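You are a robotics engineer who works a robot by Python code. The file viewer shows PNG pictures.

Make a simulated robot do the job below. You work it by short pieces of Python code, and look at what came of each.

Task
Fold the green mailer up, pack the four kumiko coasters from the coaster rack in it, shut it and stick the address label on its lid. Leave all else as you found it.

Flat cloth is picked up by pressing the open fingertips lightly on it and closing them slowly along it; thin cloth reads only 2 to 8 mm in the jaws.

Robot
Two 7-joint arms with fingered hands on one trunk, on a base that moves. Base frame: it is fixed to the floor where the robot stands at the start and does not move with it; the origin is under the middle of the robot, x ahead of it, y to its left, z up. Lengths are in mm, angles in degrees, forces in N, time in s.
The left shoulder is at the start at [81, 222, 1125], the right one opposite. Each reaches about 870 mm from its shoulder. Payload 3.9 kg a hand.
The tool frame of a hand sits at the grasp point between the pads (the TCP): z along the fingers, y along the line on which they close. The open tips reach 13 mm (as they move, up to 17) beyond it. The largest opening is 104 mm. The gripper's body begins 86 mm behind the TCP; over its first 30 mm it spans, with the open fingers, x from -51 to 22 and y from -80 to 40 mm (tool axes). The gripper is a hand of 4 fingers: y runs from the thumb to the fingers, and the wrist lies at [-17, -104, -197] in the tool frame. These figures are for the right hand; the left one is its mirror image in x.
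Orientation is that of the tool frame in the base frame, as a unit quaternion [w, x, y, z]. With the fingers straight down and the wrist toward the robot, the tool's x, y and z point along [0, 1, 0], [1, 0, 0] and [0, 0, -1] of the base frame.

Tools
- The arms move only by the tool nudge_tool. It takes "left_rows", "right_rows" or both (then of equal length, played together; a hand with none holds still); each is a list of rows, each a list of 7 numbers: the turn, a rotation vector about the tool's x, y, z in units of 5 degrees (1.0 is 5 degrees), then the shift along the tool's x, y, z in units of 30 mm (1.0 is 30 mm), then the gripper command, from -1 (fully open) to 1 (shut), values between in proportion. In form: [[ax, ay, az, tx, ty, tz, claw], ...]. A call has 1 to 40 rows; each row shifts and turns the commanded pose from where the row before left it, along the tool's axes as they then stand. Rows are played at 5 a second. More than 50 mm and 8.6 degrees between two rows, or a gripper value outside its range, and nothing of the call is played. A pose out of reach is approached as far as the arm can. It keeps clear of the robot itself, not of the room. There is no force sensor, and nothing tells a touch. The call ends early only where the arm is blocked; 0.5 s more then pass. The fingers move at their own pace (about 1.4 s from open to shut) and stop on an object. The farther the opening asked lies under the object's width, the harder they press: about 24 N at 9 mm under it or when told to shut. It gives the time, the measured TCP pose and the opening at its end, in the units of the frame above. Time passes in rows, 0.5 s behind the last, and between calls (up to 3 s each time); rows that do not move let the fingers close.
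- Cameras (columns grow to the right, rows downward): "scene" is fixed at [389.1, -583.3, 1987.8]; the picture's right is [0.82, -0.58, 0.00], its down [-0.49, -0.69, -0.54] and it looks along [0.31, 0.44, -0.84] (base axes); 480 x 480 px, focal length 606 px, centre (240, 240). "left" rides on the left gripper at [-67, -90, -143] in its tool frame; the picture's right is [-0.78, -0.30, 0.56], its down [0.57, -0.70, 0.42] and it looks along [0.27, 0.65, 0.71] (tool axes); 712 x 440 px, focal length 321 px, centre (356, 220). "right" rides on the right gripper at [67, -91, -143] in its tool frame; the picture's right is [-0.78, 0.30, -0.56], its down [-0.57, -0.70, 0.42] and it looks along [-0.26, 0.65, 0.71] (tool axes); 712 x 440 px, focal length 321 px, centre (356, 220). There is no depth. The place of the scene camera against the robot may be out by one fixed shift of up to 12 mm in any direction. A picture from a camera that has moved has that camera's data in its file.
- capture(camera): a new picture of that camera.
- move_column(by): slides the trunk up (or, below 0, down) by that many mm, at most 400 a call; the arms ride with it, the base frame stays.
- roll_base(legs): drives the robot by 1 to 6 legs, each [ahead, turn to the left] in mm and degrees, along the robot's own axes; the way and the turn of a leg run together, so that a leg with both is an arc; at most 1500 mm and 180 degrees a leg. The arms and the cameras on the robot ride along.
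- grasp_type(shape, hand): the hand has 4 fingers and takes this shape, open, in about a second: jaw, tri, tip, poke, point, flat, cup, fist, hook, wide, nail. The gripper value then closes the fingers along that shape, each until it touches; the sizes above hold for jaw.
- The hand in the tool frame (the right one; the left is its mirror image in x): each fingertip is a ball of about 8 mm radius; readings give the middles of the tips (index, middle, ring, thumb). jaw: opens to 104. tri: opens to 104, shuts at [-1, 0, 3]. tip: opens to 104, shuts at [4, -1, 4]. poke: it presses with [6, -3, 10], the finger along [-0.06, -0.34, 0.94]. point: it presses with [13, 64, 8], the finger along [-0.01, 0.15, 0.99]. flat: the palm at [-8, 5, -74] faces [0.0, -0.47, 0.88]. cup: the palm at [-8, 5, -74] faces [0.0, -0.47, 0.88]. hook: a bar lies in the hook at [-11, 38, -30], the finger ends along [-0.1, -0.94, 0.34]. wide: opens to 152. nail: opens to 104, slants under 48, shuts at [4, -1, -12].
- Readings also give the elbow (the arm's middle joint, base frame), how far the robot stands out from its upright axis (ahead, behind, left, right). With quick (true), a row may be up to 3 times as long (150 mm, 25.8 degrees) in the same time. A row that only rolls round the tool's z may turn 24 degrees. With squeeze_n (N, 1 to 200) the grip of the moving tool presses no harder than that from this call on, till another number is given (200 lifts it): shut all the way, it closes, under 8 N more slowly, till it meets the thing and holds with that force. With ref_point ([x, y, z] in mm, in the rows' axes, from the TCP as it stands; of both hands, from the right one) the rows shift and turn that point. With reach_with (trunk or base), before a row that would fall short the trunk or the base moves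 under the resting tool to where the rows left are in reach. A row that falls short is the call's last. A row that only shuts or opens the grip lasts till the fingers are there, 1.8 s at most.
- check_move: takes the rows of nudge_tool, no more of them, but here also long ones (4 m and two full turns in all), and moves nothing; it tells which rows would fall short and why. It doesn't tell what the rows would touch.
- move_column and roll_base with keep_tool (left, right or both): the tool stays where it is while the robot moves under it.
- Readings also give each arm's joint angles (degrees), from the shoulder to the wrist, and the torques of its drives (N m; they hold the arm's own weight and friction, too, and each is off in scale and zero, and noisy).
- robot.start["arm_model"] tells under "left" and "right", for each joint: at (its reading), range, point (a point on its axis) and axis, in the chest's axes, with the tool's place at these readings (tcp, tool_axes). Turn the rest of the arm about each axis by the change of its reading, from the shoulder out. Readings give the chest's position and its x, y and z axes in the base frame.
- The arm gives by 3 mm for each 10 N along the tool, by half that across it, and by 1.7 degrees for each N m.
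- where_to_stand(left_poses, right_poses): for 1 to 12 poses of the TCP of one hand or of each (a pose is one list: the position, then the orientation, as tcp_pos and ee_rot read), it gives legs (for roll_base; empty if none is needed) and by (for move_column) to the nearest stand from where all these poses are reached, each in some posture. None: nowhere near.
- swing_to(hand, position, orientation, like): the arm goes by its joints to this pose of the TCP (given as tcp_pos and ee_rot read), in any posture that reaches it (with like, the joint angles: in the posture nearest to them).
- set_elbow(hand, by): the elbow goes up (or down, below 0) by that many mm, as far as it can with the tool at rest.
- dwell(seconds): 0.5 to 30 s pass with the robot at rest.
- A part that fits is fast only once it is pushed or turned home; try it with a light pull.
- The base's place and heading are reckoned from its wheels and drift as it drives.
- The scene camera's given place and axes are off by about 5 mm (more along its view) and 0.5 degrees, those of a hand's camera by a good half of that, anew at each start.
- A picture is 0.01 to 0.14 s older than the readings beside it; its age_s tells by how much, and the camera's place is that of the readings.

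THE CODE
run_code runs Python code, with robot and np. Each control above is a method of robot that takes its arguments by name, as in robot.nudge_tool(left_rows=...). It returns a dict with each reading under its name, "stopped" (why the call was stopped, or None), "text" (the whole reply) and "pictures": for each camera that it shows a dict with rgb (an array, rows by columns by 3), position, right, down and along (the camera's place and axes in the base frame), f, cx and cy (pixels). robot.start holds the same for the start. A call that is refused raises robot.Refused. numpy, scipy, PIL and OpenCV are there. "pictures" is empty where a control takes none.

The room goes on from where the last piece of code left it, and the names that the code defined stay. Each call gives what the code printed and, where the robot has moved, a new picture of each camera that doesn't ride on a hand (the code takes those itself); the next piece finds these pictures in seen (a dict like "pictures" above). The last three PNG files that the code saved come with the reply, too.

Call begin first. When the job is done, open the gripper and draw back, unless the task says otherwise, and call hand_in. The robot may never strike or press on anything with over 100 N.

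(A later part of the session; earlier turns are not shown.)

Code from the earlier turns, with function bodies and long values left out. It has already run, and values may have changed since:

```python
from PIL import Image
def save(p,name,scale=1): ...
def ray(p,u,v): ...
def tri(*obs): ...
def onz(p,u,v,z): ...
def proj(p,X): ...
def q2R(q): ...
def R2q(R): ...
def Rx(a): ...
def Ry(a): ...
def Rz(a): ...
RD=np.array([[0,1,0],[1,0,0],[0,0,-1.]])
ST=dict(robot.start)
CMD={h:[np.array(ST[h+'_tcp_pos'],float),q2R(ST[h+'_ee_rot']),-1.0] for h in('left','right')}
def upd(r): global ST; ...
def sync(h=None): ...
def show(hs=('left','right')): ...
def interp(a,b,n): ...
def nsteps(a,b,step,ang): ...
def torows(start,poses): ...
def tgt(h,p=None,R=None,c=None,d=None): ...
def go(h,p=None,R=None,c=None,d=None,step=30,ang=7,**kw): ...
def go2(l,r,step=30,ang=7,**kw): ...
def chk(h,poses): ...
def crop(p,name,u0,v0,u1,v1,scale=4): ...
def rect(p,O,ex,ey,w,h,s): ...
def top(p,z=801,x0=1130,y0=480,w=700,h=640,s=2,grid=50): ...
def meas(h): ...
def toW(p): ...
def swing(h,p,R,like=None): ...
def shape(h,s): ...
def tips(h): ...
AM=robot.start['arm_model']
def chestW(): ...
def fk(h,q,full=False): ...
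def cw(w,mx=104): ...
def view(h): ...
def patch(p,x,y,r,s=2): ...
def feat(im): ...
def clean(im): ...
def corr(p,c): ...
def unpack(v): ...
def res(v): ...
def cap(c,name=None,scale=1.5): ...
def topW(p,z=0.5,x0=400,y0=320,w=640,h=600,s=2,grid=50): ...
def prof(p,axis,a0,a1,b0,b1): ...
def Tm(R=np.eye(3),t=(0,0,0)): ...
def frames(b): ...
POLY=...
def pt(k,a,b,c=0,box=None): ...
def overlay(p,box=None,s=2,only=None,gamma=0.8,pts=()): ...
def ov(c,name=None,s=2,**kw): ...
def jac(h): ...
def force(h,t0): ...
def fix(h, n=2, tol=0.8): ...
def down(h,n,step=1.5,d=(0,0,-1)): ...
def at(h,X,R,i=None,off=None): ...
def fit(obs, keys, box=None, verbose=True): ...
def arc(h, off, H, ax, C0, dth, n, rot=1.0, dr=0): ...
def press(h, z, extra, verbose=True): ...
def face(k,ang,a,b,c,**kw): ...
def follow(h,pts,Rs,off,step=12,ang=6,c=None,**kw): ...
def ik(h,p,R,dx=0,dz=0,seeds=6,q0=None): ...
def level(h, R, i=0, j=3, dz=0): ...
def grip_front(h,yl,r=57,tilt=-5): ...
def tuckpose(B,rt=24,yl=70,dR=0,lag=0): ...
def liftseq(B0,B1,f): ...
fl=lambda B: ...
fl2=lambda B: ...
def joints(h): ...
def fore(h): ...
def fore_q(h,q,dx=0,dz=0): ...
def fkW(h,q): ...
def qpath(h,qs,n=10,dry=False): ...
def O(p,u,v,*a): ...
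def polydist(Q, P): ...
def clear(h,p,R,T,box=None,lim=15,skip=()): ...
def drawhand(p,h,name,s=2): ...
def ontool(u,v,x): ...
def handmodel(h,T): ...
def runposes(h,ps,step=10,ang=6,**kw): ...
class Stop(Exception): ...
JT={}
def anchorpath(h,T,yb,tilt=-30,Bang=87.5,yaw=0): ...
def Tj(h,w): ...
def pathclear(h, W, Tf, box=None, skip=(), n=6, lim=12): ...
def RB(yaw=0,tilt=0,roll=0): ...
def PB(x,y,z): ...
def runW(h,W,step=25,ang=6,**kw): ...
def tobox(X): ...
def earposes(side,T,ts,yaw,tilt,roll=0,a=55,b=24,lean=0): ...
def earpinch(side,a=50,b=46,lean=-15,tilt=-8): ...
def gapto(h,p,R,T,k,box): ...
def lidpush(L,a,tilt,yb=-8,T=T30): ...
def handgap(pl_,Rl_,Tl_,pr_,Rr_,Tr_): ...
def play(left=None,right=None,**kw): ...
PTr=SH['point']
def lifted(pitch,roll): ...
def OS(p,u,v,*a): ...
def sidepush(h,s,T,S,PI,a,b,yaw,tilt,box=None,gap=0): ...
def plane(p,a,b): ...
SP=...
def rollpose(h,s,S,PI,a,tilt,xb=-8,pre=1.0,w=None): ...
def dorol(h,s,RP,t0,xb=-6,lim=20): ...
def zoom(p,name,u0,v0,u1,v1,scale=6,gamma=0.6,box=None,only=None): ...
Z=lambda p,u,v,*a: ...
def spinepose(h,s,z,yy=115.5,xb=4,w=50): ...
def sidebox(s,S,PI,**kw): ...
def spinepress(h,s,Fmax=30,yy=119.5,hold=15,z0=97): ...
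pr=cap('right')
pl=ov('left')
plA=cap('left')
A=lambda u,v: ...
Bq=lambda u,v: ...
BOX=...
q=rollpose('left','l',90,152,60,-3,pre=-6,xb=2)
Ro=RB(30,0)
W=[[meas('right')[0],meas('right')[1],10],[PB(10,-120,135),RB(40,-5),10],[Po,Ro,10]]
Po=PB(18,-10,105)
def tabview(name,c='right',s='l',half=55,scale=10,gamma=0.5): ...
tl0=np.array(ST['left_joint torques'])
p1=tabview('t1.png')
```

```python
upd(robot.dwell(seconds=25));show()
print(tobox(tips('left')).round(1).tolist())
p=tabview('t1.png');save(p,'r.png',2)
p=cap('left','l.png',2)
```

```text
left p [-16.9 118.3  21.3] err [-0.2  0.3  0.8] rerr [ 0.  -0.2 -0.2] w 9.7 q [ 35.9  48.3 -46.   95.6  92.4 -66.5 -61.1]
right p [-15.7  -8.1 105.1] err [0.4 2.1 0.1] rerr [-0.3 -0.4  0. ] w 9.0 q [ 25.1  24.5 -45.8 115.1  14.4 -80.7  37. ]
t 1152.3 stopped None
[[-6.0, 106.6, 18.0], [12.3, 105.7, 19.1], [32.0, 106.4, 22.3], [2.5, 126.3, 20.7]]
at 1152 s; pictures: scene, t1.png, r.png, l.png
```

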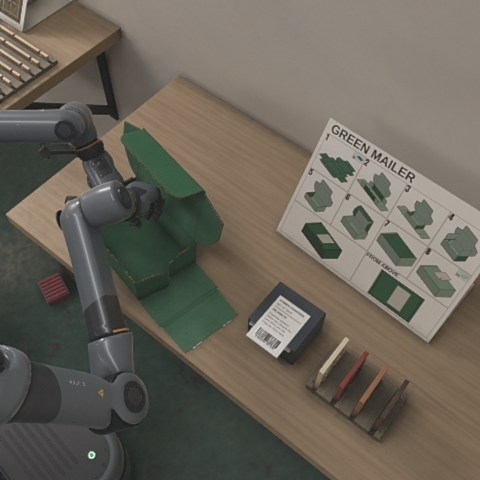

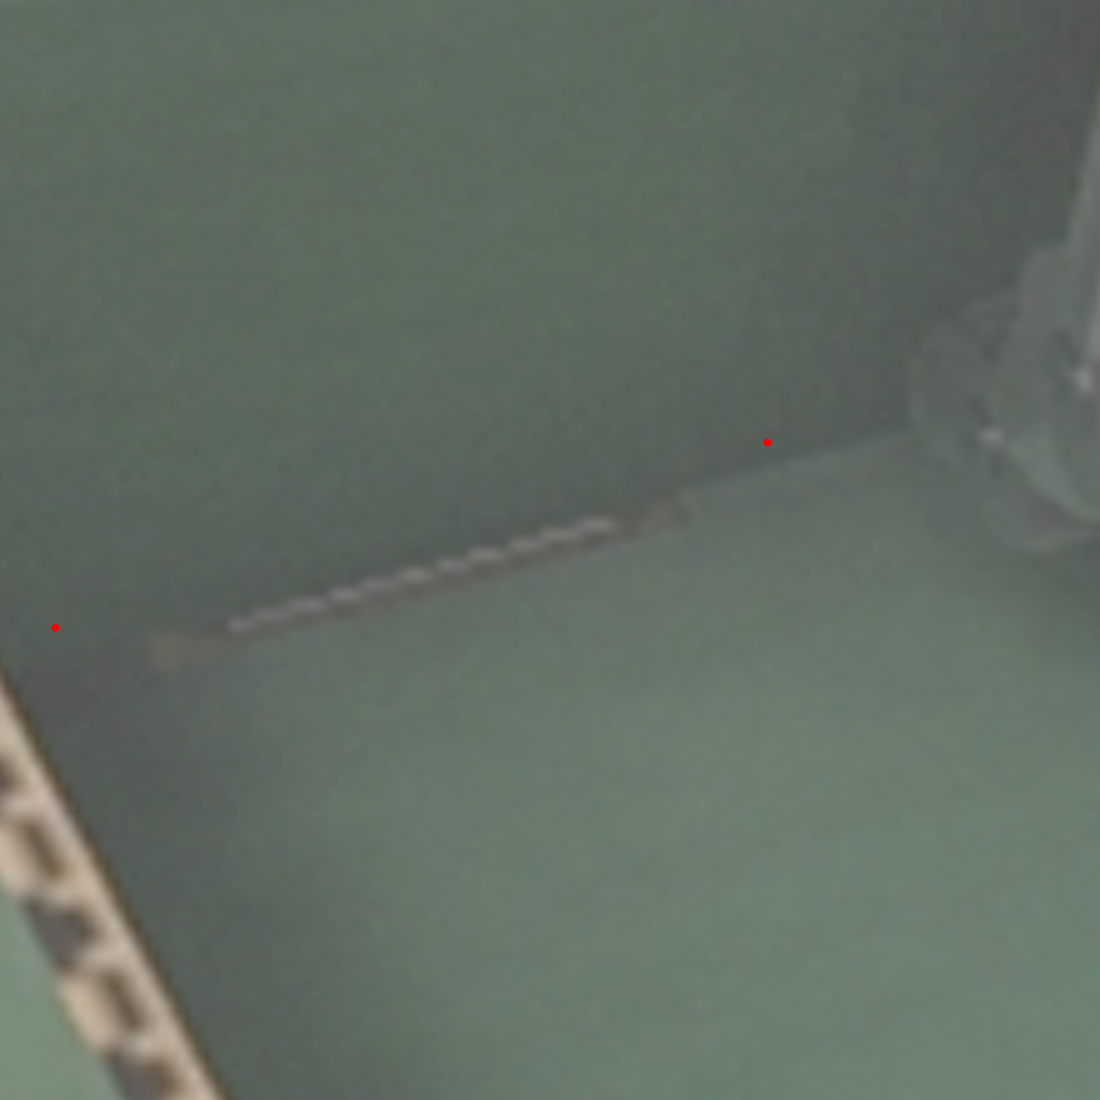

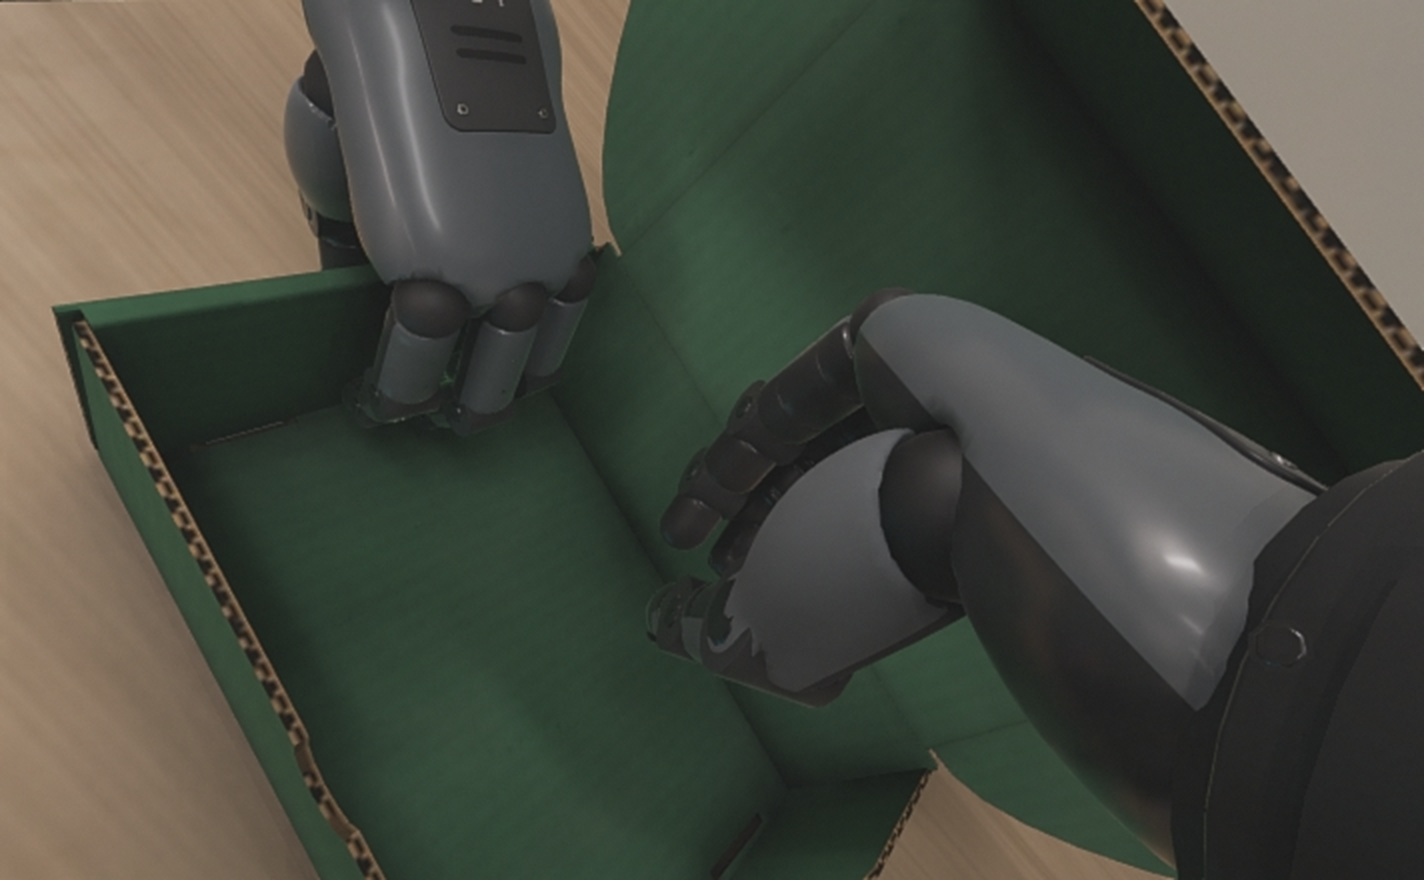

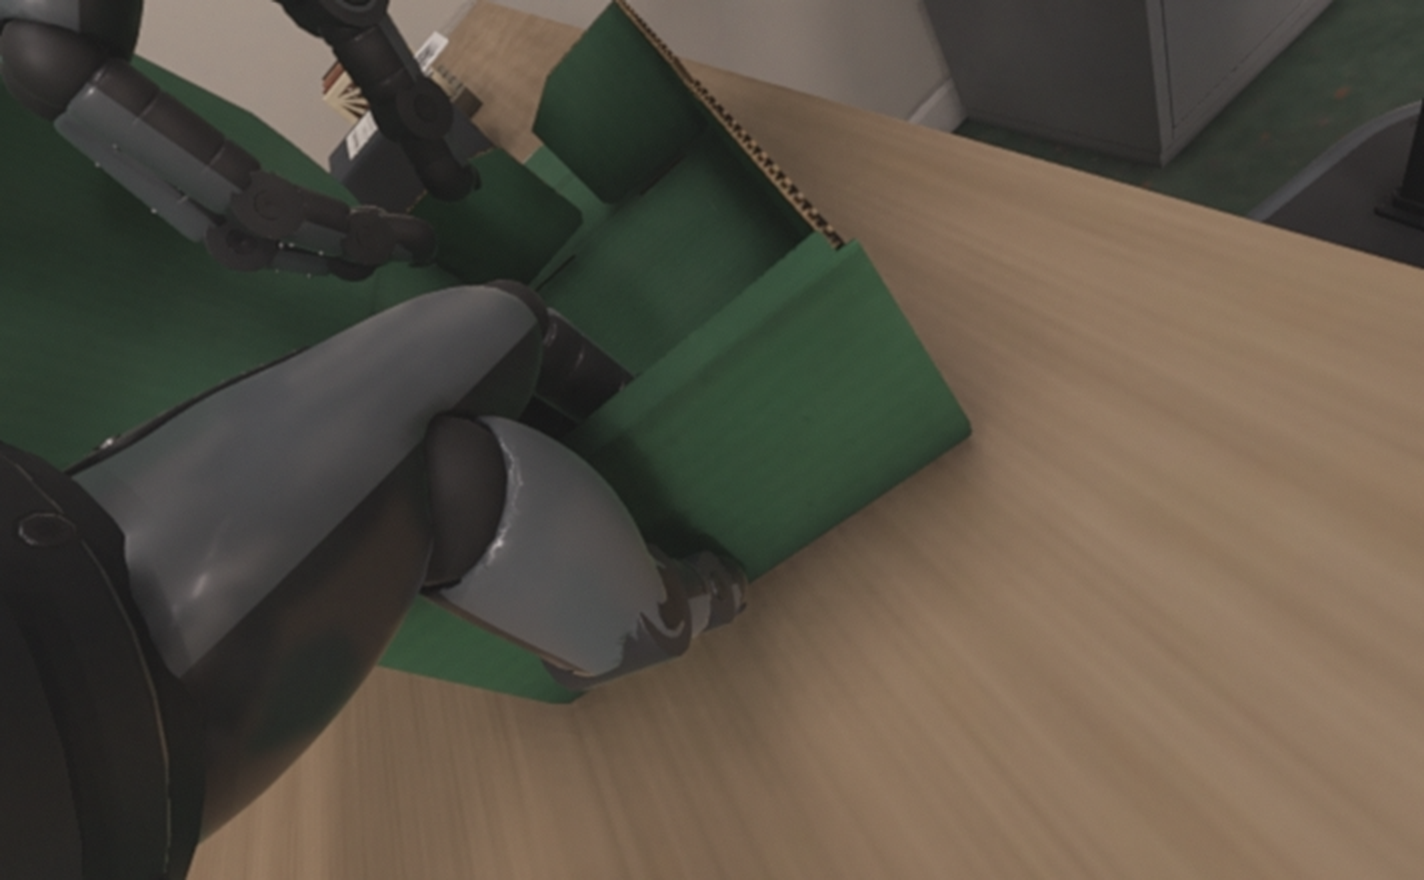

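```python
t0=np.array(ST['left_joint torques'])
for i in range(4):
    go('left',d=[0,0,-2.5],step=2.5);print(force('left',t0),tobox(tips('left'))[[1,3]].round(1).tolist(),ST['left_gripper_width'])
p=tabview('t2.png')
```

```text
[-1.6  1.8  3.2] [[12.3, 105.7, 18.9], [2.5, 126.3, 20.5]] 9.7
[-2.6  2.9  5.8] [[12.4, 105.6, 18.7], [2.6, 126.2, 20.3]] 9.7
[-3.2  0.9  8.7] [[12.5, 105.7, 18.5], [2.7, 126.3, 20.0]] 9.8
[-2.1  2.5 12.6] [[13.1, 104.9, 19.3], [3.4, 125.5, 20.8]] 9.7
at 1154 s; pictures: scene, t2.png
```

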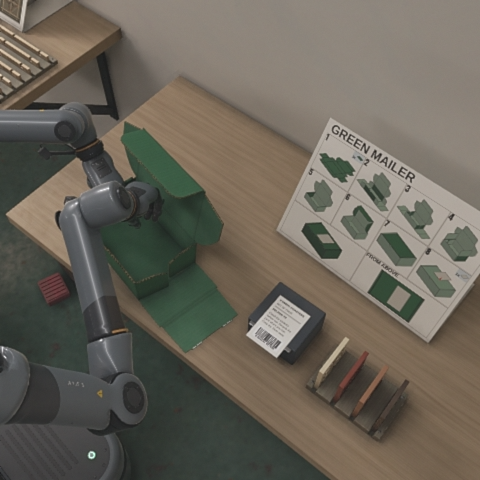

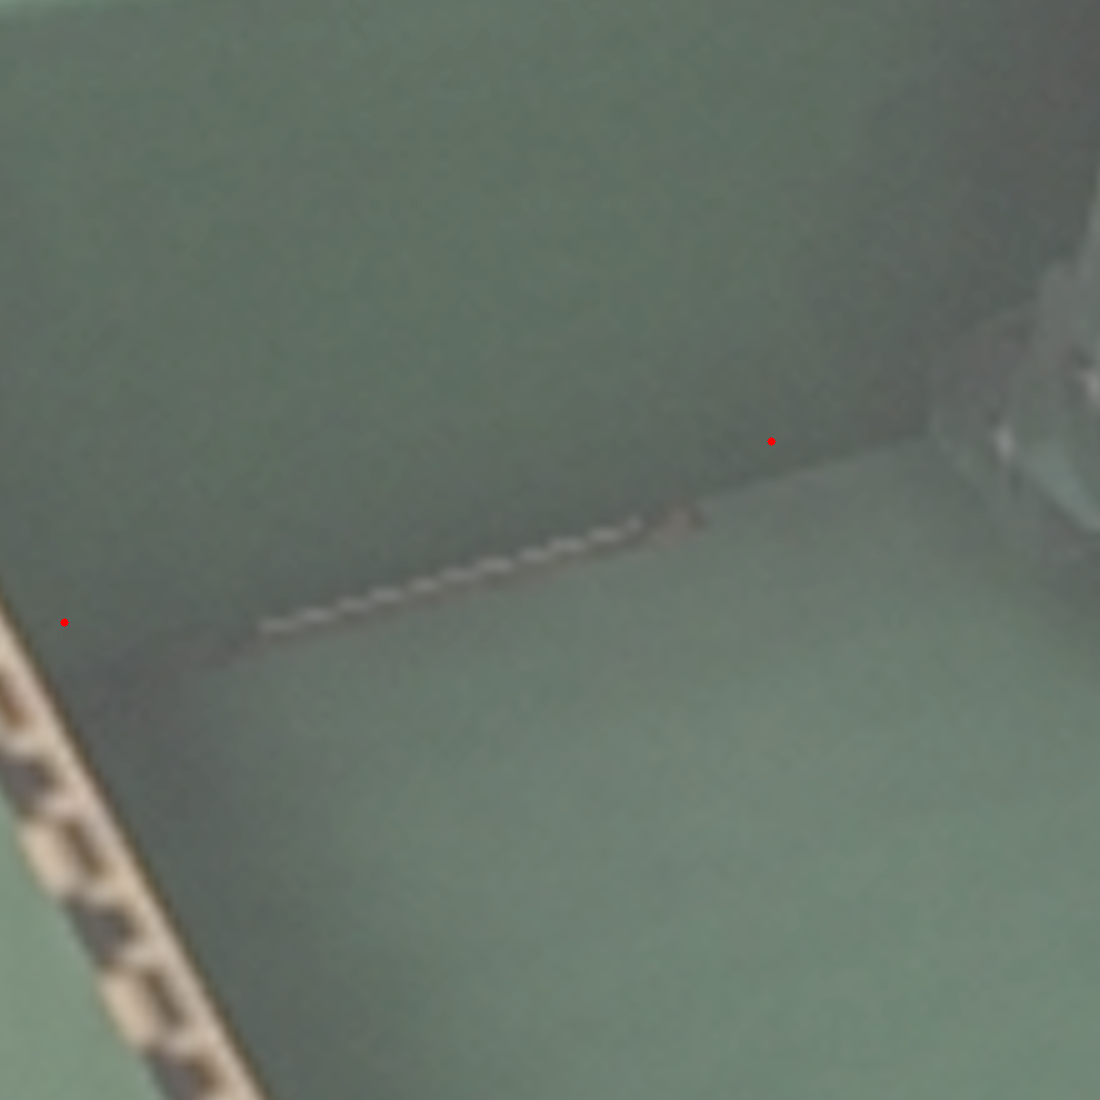

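```python
for i in range(3):
    go('left',d=[0,0,-2.5],step=2.5);print(force('left',t0),tobox(tips('left'))[[1,3]].round(1).tolist(),ST['left_gripper_width'])
upd(robot.dwell(seconds=10))
p=tabview('t1.png')
go('left',d=[0,0,12],step=3);print(force('left',t0),tobox(tips('left'))[[1,3]].round(1).tolist(),ST['left_gripper_width'])
go('left',d=[0,0,5],step=3)
go('left',c=cw(24));upd(robot.dwell(seconds=1))
print(tobox(tips('left'))[[1,3]].round(1).tolist(),ST['left_gripper_width'])
p=tabview('t2.png')
```

```text
[-2.   5.5 18.4] [[13.0, 104.8, 19.0], [3.3, 125.4, 20.5]] 9.7
[-1.9  3.7 20.7] [[12.6, 104.4, 16.8], [2.8, 125.0, 18.2]] 9.7
[-3.6  5.9 27.4] [[13.3, 104.4, 17.9], [2.8, 124.9, 17.7]] 10.3
[-2.4  1.3  4.9] [[13.9, 103.8, 17.1], [4.0, 124.5, 19.5]] 9.9
[[13.5, 97.1, 16.4], [2.2, 138.1, 15.6]] 24.0
at 1170 s; pictures: scene, t1.png, t2.png
```

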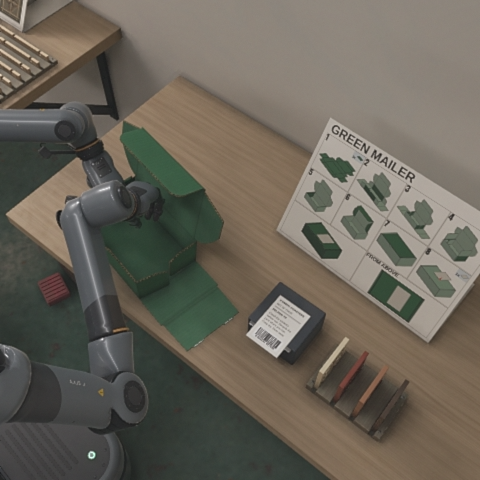

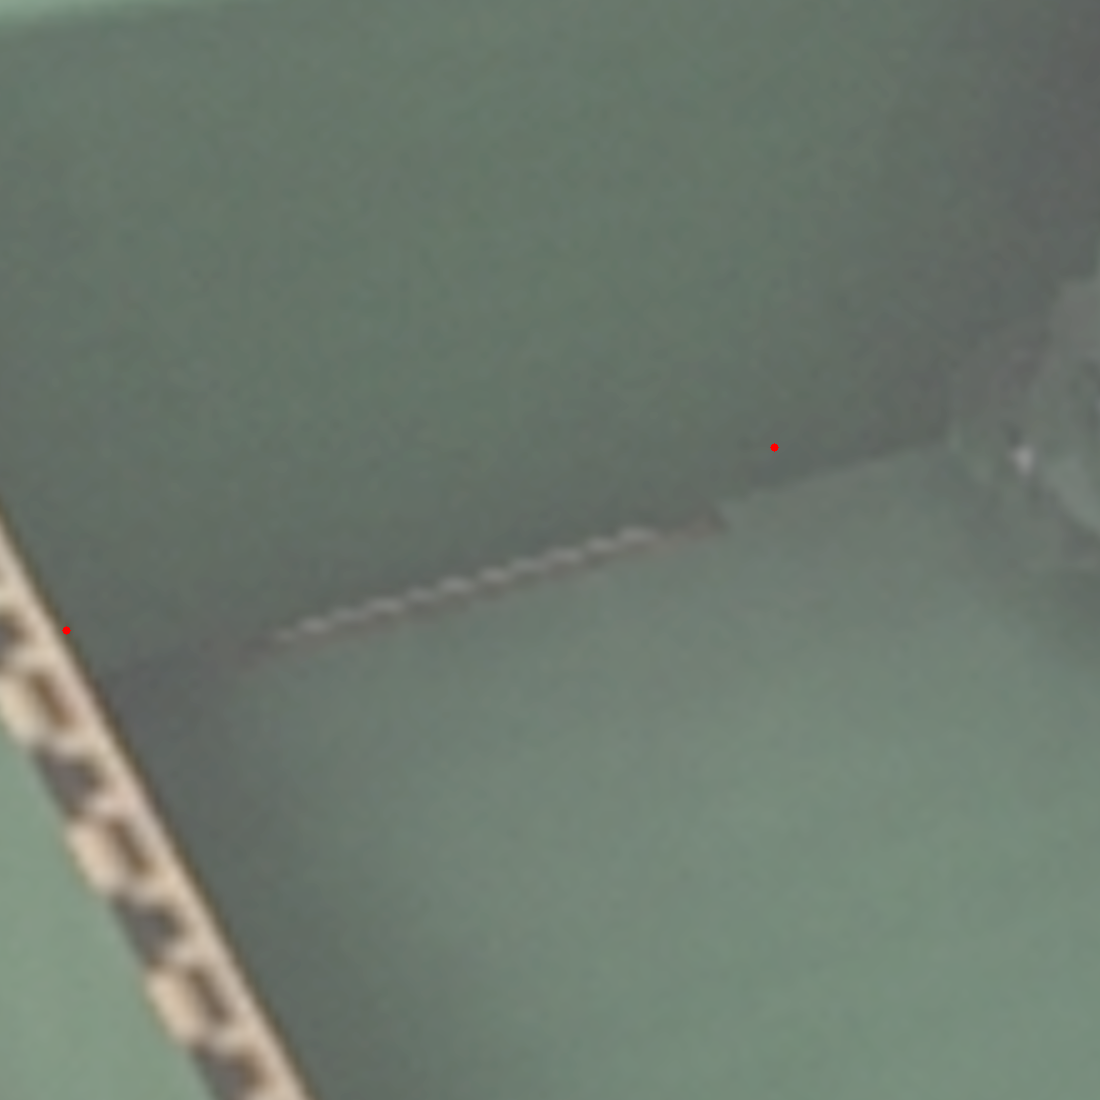

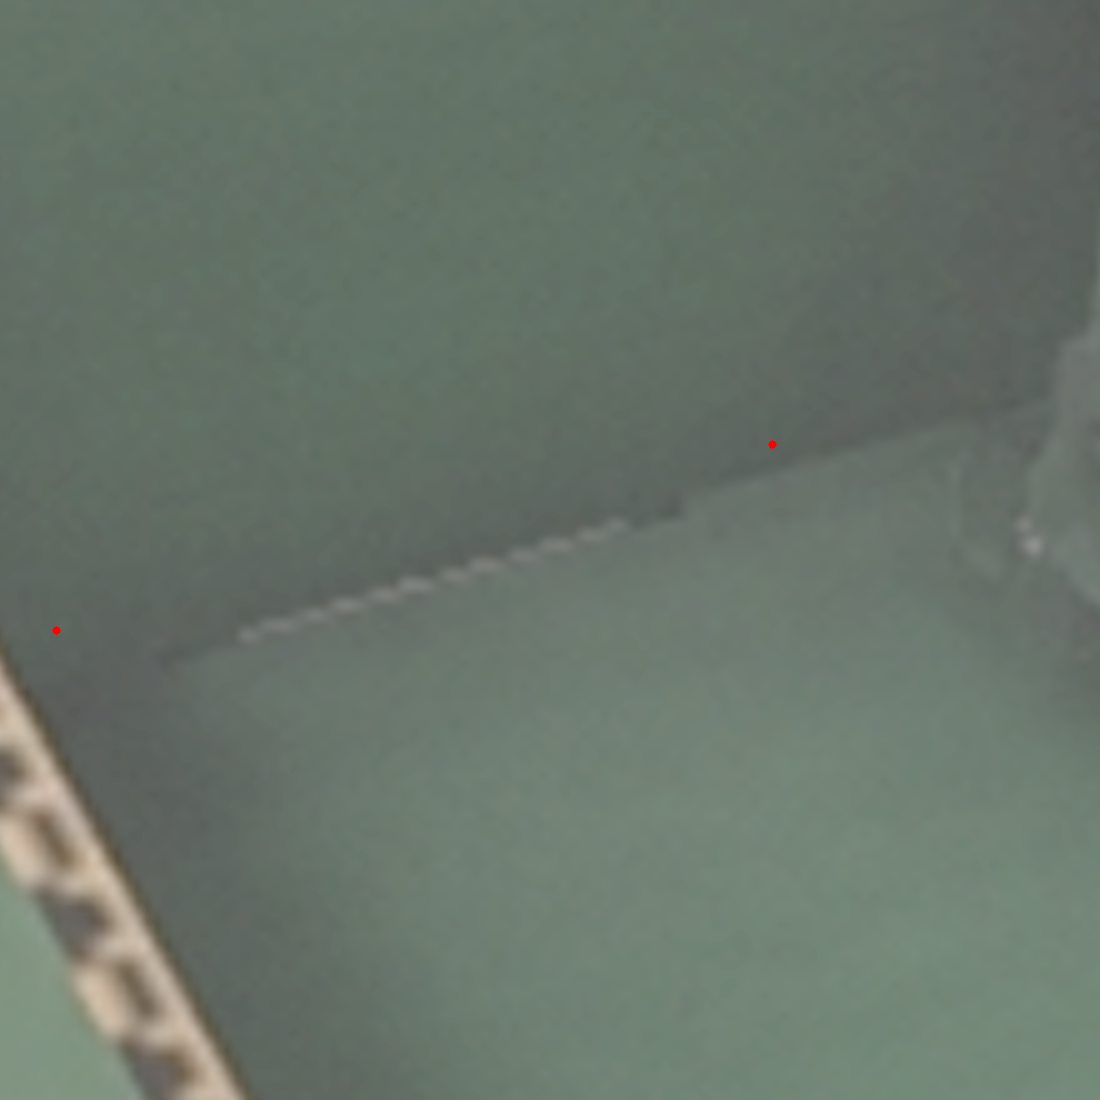

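```python
ey=Rz(BOX['yaw'])[:,1]
go('left',c=cw(50),d=-ey*4+np.array([0,0,3]));upd(robot.dwell(seconds=1))
print(tobox(tips('left'))[[1,3]].round(1).tolist(),ST['left_gripper_width'])
p=tabview('t1.png')
go('left',d=[0,0,100],step=15);upd(robot.dwell(seconds=2))
p=tabview('t2.png');save(p,'r.png',2)
```

```text
[[12.9, 82.2, 17.5], [1.9, 149.0, 15.7]] 49.6
at 1175 s; pictures: scene, t1.png, t2.png, r.png
```

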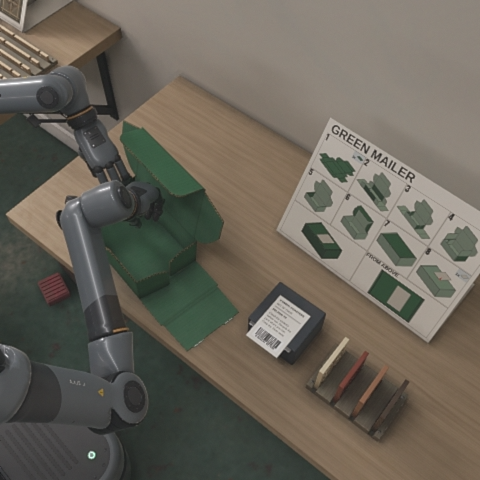

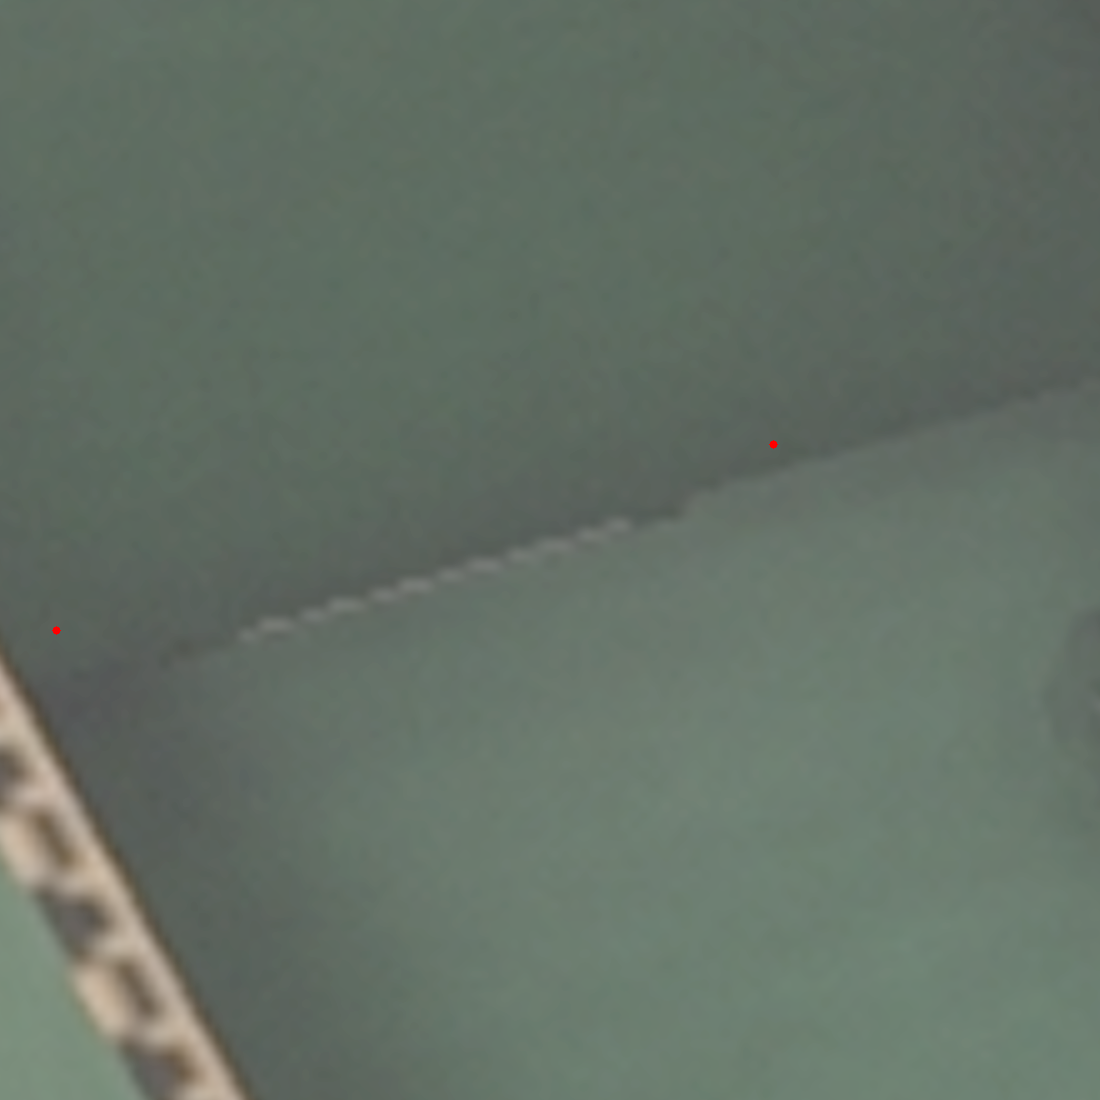

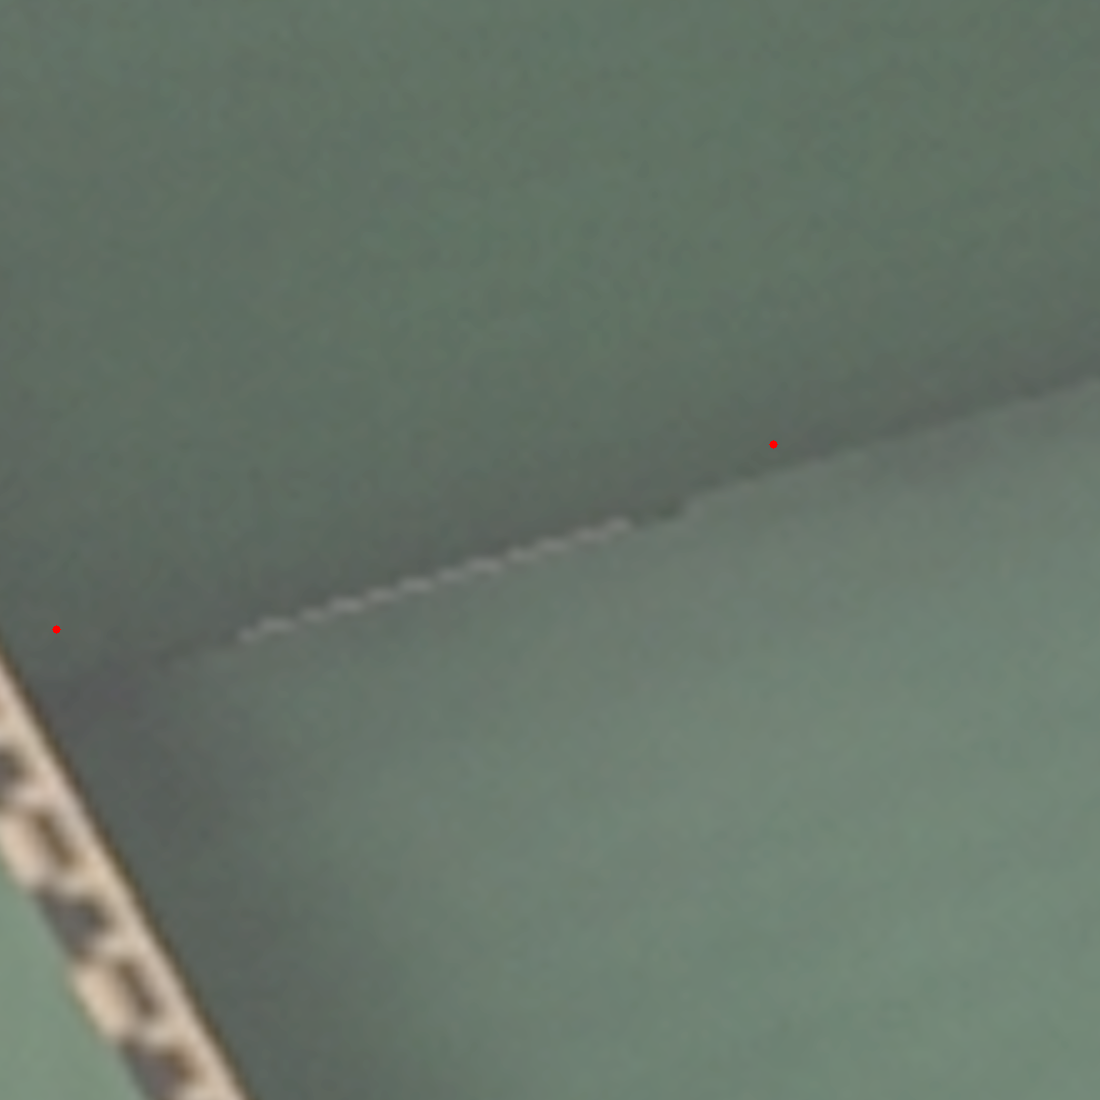

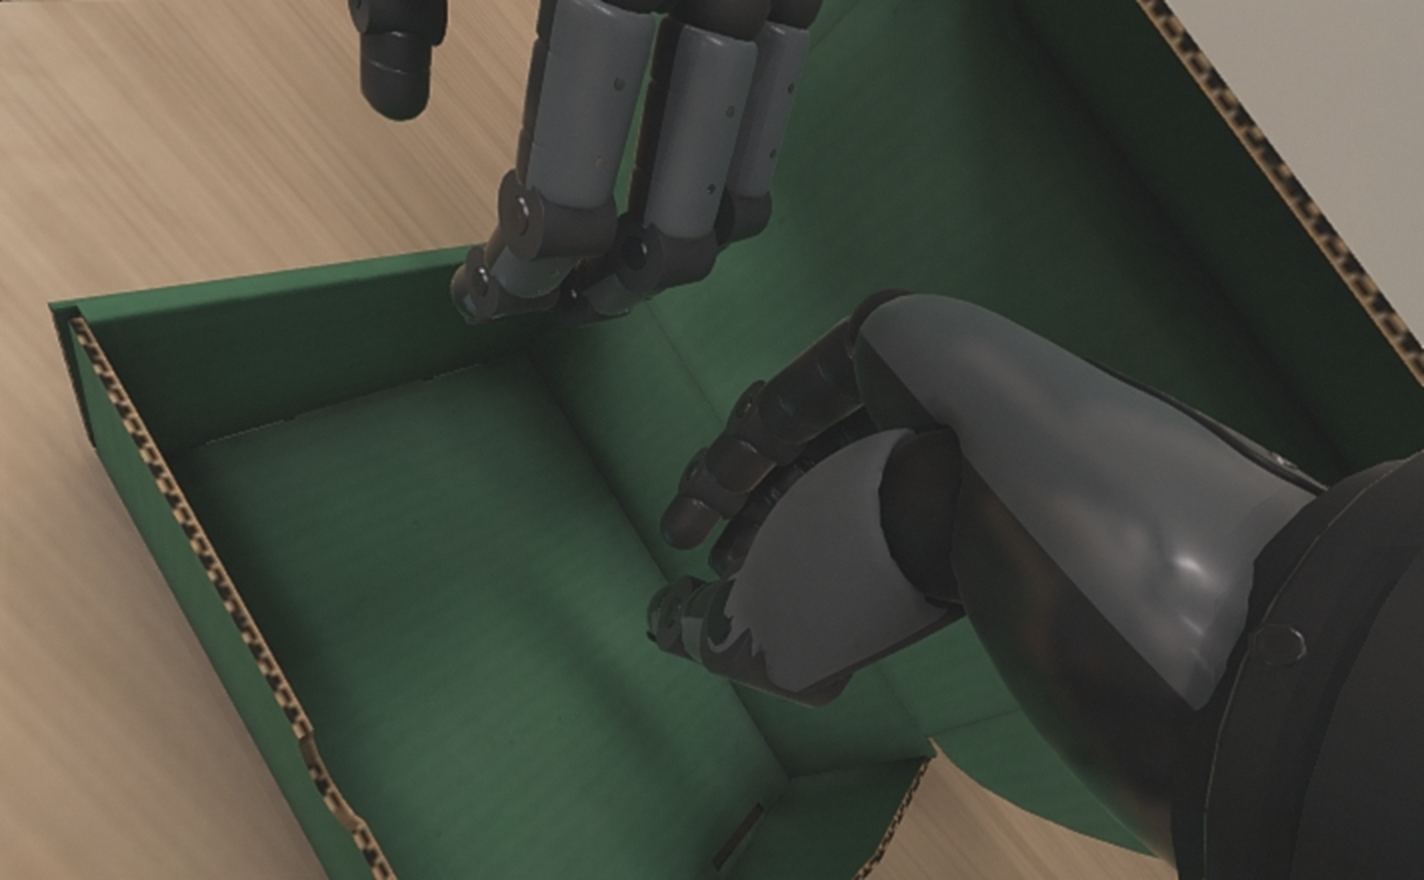

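```python
print(RD);print(PTr);print({k:np.array(v).tolist() for k,v in POLY.items() if not k.endswith('l')})
print({k:v for k,v in JT.items()})
```

```text
[[ 0.  1.  0.]
 [ 1.  0.  0.]
 [ 0.  0. -1.]]
[[ 13.3  59.9   1.8]
 [-10.9  -7.4 -53.1]
 [-29.7 -10.4 -57.9]
 [ 20.7  33.  -28.6]]
{'floor': [[-76.6, -120.8], [76.6, -120.8], [76.6, 120.8], [-76.6, 120.8]], 'F': [[0.0, -118.0], [76.5, -118.0], [76.5, -10.0], [69.5, -7.0], [66.5, 0.0], [69.5, 7.0], [76.5, 10.0], [76.5, 118.0], [0.0, 118.0]], 'B': [[0.0, -118.0], [77.2, -118.0], [77.2, 118.0], [0.0, 118.0]], 'L': [[0.0, -109.7], [149.7, -109.7], [149.7, 109.7], [0.0, 109.7]], 'T': [[0.0, -104.8], [48.0, -104.8], [63.0, -99.0], [69.5, -84.0], [69.5, 84.0], [63.0, 99.0], [48.0, 104.8], [0.0, 104.8]], 'EFr': [[0.0, -2.5], [69.0, -2.5], [72.0, -5.5], [72.0, -58.5], [49.0, -70.5], [0.0, -74.5]], 'EBr': [[0.0, 2.5], [69.0, 2.5], [72.0, 5.5], [72.0, 58.5], [49.0, 70.5], [0.0, 74.5]], 'Wr': [[0.0, 2.0], [14.0, 4.0], [28.0, 12.0], [42.0, 25.0], [55.0, 43.0], [67.5, 63.0], [67.5, 118.5], [0.0, 142.5]], 'Sr': [[0.0, -77.5], [77.2, -77.5], [77.2, 77.5], [0.0, 77.5]], 'Pr': [[0.0, -73.3], [7.0, -73.3], [7.0, 73.3], [0.0, 73.3]], 'Ir': [[0.0, -73.3], [74.8, -71.0], [74.8, -52.0], [77.3, -52.0], [77.3, -28.0], [74.8, -28.0], [74.8, 28.0], [77.3, 28.0], [77.3, 52.0], [74.8, 52.0], [74.8, 71.0], [0.0, 73.3]]}
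{20: array([[ -8.5,  17.2,   2.7],
       [ 10.8,  17.7,   4.1],
       [ 30.6,  18.5,   0.1],
       [  0.4, -19.6,   2.7]]), 40: array([[ -8.9,  27.1,   4.3],
       [ 11.2,  28.3,   4.4],
       [ 31.9,  27.4,   0.6],
       [ -0.6, -27.6,   2.4]]), 60: array([[-10.9,  37.2,   4.5],
       [ 10.8,  37.3,   3.9],
       [ 33.1,  38. ,   0.3],
       [ -0.8, -38.7,   3.3]]), 80: array([[-10.8,  48. ,   4.3],
       [ 11.3,  47.2,   3.6],
       [ 34.6,  48.3,   0.1],
       [  0.9, -49. ,   3.1]]), 104: array([[-12.,  59.,   3.],
       [ 11.,  60.,   4.],
       [ 35.,  60.,   0.],
       [  0., -60.,   1.]]), 0: array([[-7.,  8.,  4.],
       [11.,  8.,  4.],
       [30.,  8.,  0.],
       [ 0., -9.,  3.]])}
at 1175 s; pictures: none, as the robot has not moved
```

```python
BOX.update(Pl=86,Il=92)
sync()
R=RB(35,-20);P=PB(-20,-235,60)-R@PTr[0]
W=[[CMD['right'][0],CMD['right'][1],10],[PB(-30,-40,140),RB(30,-5),10],[PB(-60,-170,140),RB(35,-15),10],[P+[0,0,50],R,10]]
pathclear('right',W,lambda w:Tj('right',w))
runW('right',W[1:],step=30)
shape('right','point');show()
pr=ov('right');pl=ov('left');ps=ov('scene')
```

```text
[-67. -34. 140.] {} ik 0.0 16.1 fore [-205.  -46.  317.] elb [-429. -225.  131.]
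[-113. -159.  140.] {} ik 2.2 0.0 fore [-238. -191.  333.] elb [-519. -102.  158.]
[-125. -267.   91.] {} ik 0.0 4.8 fore [-295. -307.  236.] elb [-595. -458.  299.]
left p [-15.8 113.9 123.5] err [-0.  -0.2  0.1] rerr [0. 0. 0.] w 49.6 q [ 41.6  55.  -41.5 104.9  98.4 -72.  -51.7]
right p [-124.6 -265.4   86.2] err [ 0.7  1.8 -5. ] rerr [ 0.   0.3 -0.1] w 0.0 q [ 26.  107.8 -72.9 124.3 -91.7 -15.1 172. ]
t 1180.7 stopped None
at 1181 s; pictures: scene, right.png, left.png, scene.png
```

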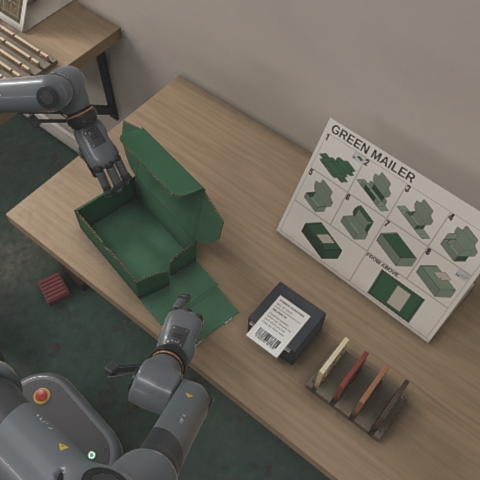

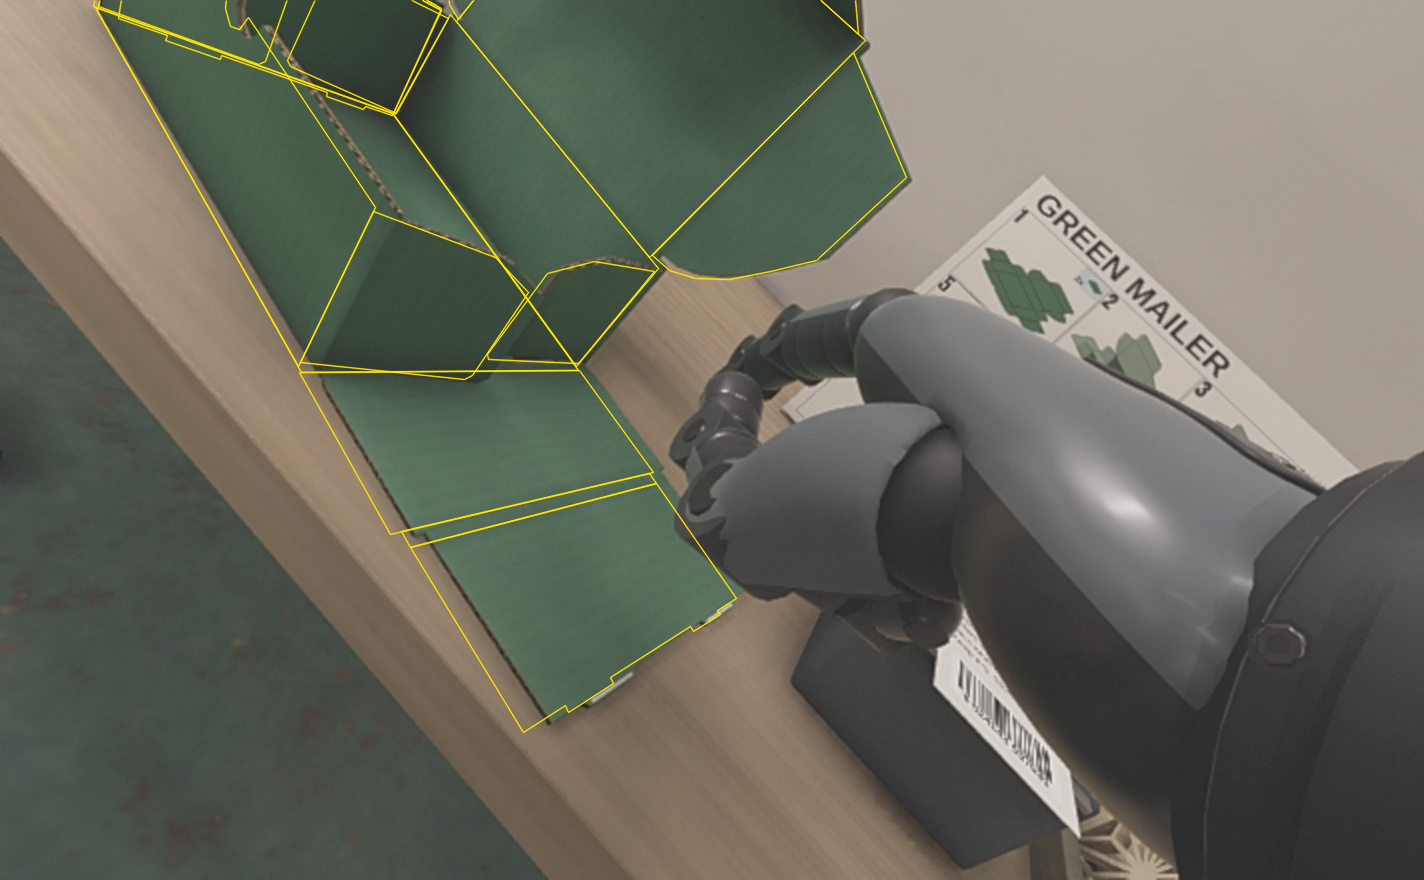

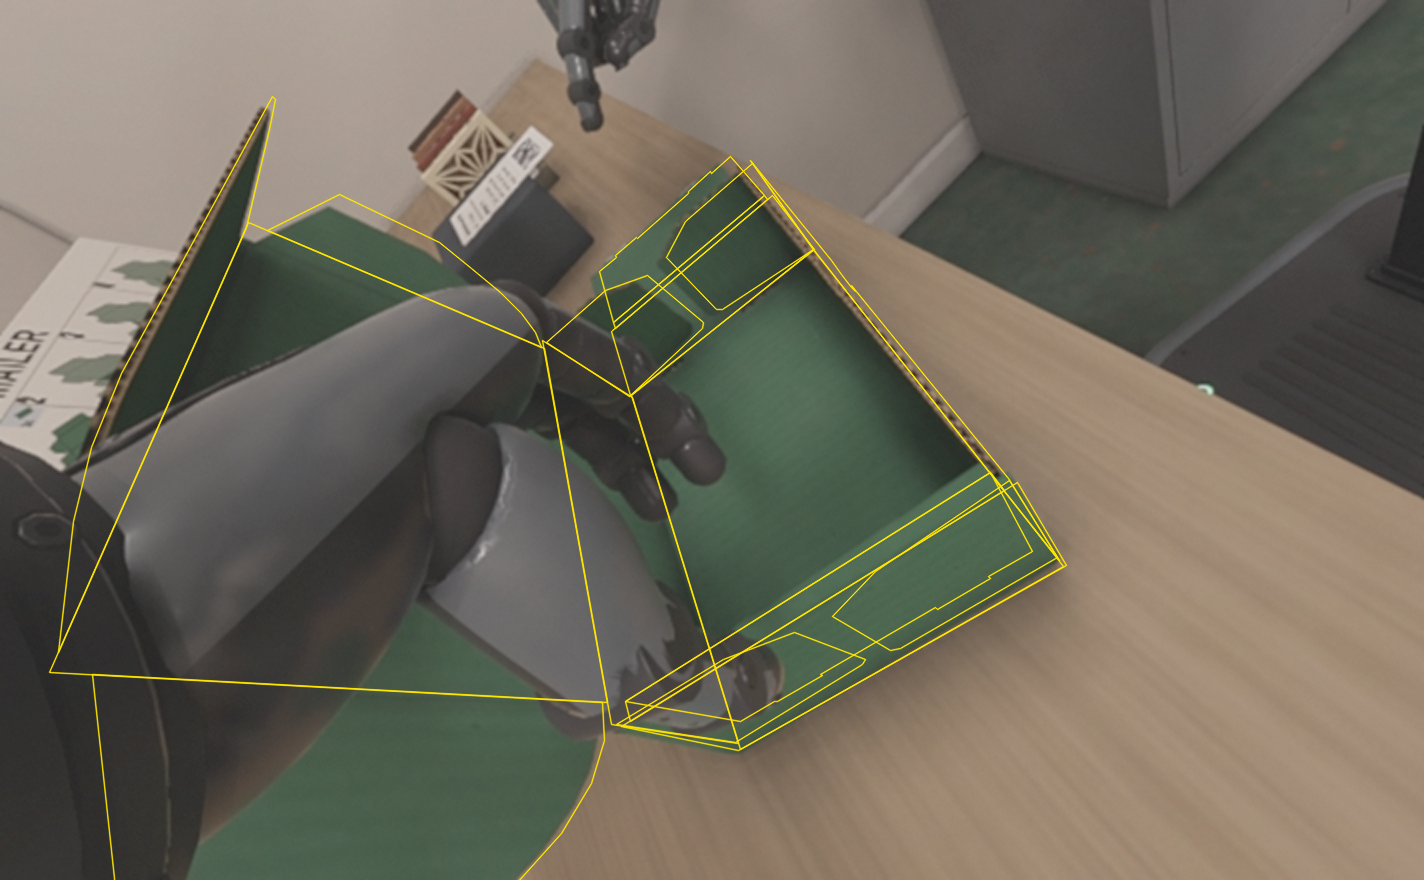

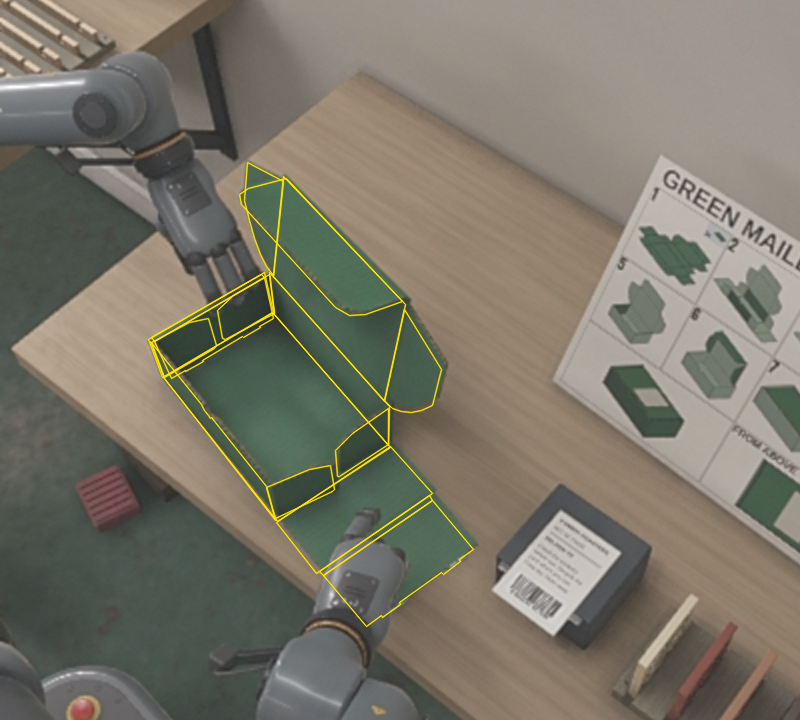

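```python
crop(robot.start['pictures']['scene'],'a.png',0,220,160,380,4)
print(AM['right']['range'])
B2=dict(BOX,yaw=-14,x=-48)
old=dict(BOX);BOX.update(B2)
qn=[25,25,-45,115,14,-60,37]
for dx,dz in((0,0),(-100,0),(-150,0),(-100,60)):
    print(dx,dz)
    for sp in [(0,0,62,58,47,-26)]+SP[::3]:
        P,R,b=sidepush('right','r',PTr,*sp)
        e=ik('right',P,R,dx=dx,dz=dz,q0=qn,seeds=1);fo,el=fore_q('right',e[1],dx,dz)
        print(sp,P.round(),e[0],e[1].round(),e[2],fo.round(),el.round(),clear('right',P,R,PTr,b,lim=8))
BOX.update(old)
```

```text
[[-66.0, 170.0], [-23.0, 147.0], [-147.0, 147.0], [2.0, 144.0], [-164.0, 164.0], [-115.0, 115.0], [-172.0, 172.0]]
0 0
(0, 0, 62, 58, 47, -26) [-207. -284.  -63.] 0.0 [-39.  61. -26. 114.  22.  14.   8.] 26.7 [-386. -347.   60.] [-602. -457.  301.] {'Ir': (0, 'idx'), 'table': (-45, 'idx')}
(22, 19, 56, 38, 47, -26) [-184. -275.   31.] 0.0 [-48.  64. -12. 125.  -2.   8.  37.] 18.1 [-367. -355.  129.] [-617. -463.  335.] {'Ir': (0, 'idx')}
(50, 44, 56, 30, 58, -25) [-151. -212.   98.] 0.0 [-38.  82. -11. 139.  33.  -2.  16.] 4.9 [-314. -310.  217.] [-541. -503.  385.] {'Ir': (0, 'idx')}
(80, 71, 55, 20, 70, -18) [-110. -133.  100.] 0.0 [-13.  39. -12. 137.  58. -58. -25.] 6.7 [-223. -232.  276.] [-508. -399.  190.] {'Ir': (0, 'idx')}
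(90, 108, 55, 15, 75, -8) [ -94. -111.   66.] 0.0 [ -2.  34. -21. 129.  51. -69. -24.] 14.8 [-183. -190.  264.] [-456. -376.  171.] {'Ir': (0, 'idx')}
-100 0
(0, 0, 62, 58, 47, -26) [-207. -284.  -63.] 0.0 [-20.  60. -32. 103.  13.  10.  25.] 40.7 [-390. -356.   44.] [-631. -461.  263.] {'Ir': (0, 'idx'), 'table': (-45, 'idx')}
(22, 19, 56, 38, 47, -26) [-184. -275.   31.] 0.0 [-22.  70. -24. 118.  15.   1.  32.] 26.1 [-367. -351.  132.] [-625. -487.  311.] {'Ir': (0, 'idx')}
(50, 44, 56, 30, 58, -25) [-151. -212.   98.] 0.0 [-14.  35.  -1. 128.  65. -52. -32.] 15.9 [-292. -299.  261.] [-613. -386.  182.] {'Ir': (0, 'idx')}
(80, 71, 55, 20, 70, -18) [-110. -133.  100.] 0.0 [  8.  44. -19. 119.  66. -53. -24.] 24.5 [-224. -232.  275.] [-506. -413.  207.] {'Ir': (0, 'idx')}
(90, 108, 55, 15, 75, -8) [ -94. -111.   66.] 0.0 [ 19.  42. -30. 110.  63. -59. -23.] 33.5 [-185. -191.  263.] [-453. -398.  216.] {'Ir': (0, 'idx')}
-150 0
(0, 0, 62, 58, 47, -26) [-207. -284.  -63.] 0.0 [ -8.  61. -39.  98.  21.   9.  23.] 45.6 [-389. -354.   46.] [-634. -465.  258.] {'Ir': (0, 'idx'), 'table': (-45, 'idx')}
(22, 19, 56, 38, 47, -26) [-184. -275.   31.] 0.0 [-10.  69. -28. 116.  48.  -5.   5.] 28.0 [-362. -336.  157.] [-633. -488.  300.] {'Ir': (0, 'idx')}
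(50, 44, 56, 30, 58, -25) [-151. -212.   98.] 0.0 [ -4.  42.  -7. 119.  68. -46. -28.] 24.5 [-295. -298.  258.] [-611. -414.  200.] {'Ir': (0, 'idx')}
(80, 71, 55, 20, 70, -18) [-110. -133.  100.] 0.0 [ 16.  39. -20. 109.  68. -56. -28.] 35.2 [-221. -231.  278.] [-514. -393.  205.] {'Ir': (0, 'idx')}
(90, 108, 55, 15, 75, -8) [ -94. -111.   66.] 0.0 [ 26.  36. -28.  99.  65. -62. -28.] 45.4 [-180. -189.  267.] [-466. -370.  216.] {'Ir': (0, 'idx')}
-100 60
(0, 0, 62, 58, 47, -26) [-207. -284.  -63.] 0.0 [-14.  53. -39.  91.  14.  16.  20.] 52.0 [-389. -353.   48.] [-613. -441.  291.] {'Ir': (0, 'idx'), 'table': (-45, 'idx')}
(22, 19, 56, 38, 47, -26) [-184. -275.   31.] 0.0 [-18.  63. -31. 108.  14.   5.  28.] 36.0 [-367. -348.  136.] [-618. -470.  334.] {'Ir': (0, 'idx')}
(50, 44, 56, 30, 58, -25) [-151. -212.   98.] 0.0 [-13.  49. -13. 121.  71. -33. -33.] 22.9 [-291. -299.  262.] [-604. -435.  283.] {'Ir': (0, 'idx')}
(80, 71, 55, 20, 70, -18) [-110. -133.  100.] 0.0 [  7.  44. -25. 113.  67. -45. -29.] 31.0 [-220. -231.  279.] [-509. -413.  266.] {'Ir': (0, 'idx')}
(90, 108, 55, 15, 75, -8) [ -94. -111.   66.] 0.0 [ 18.  41. -35. 104.  63. -51. -27.] 40.4 [-181. -189.  266.] [-456. -394.  270.] {'Ir': (0, 'idx')}
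at 1181 s; pictures: a.png
```

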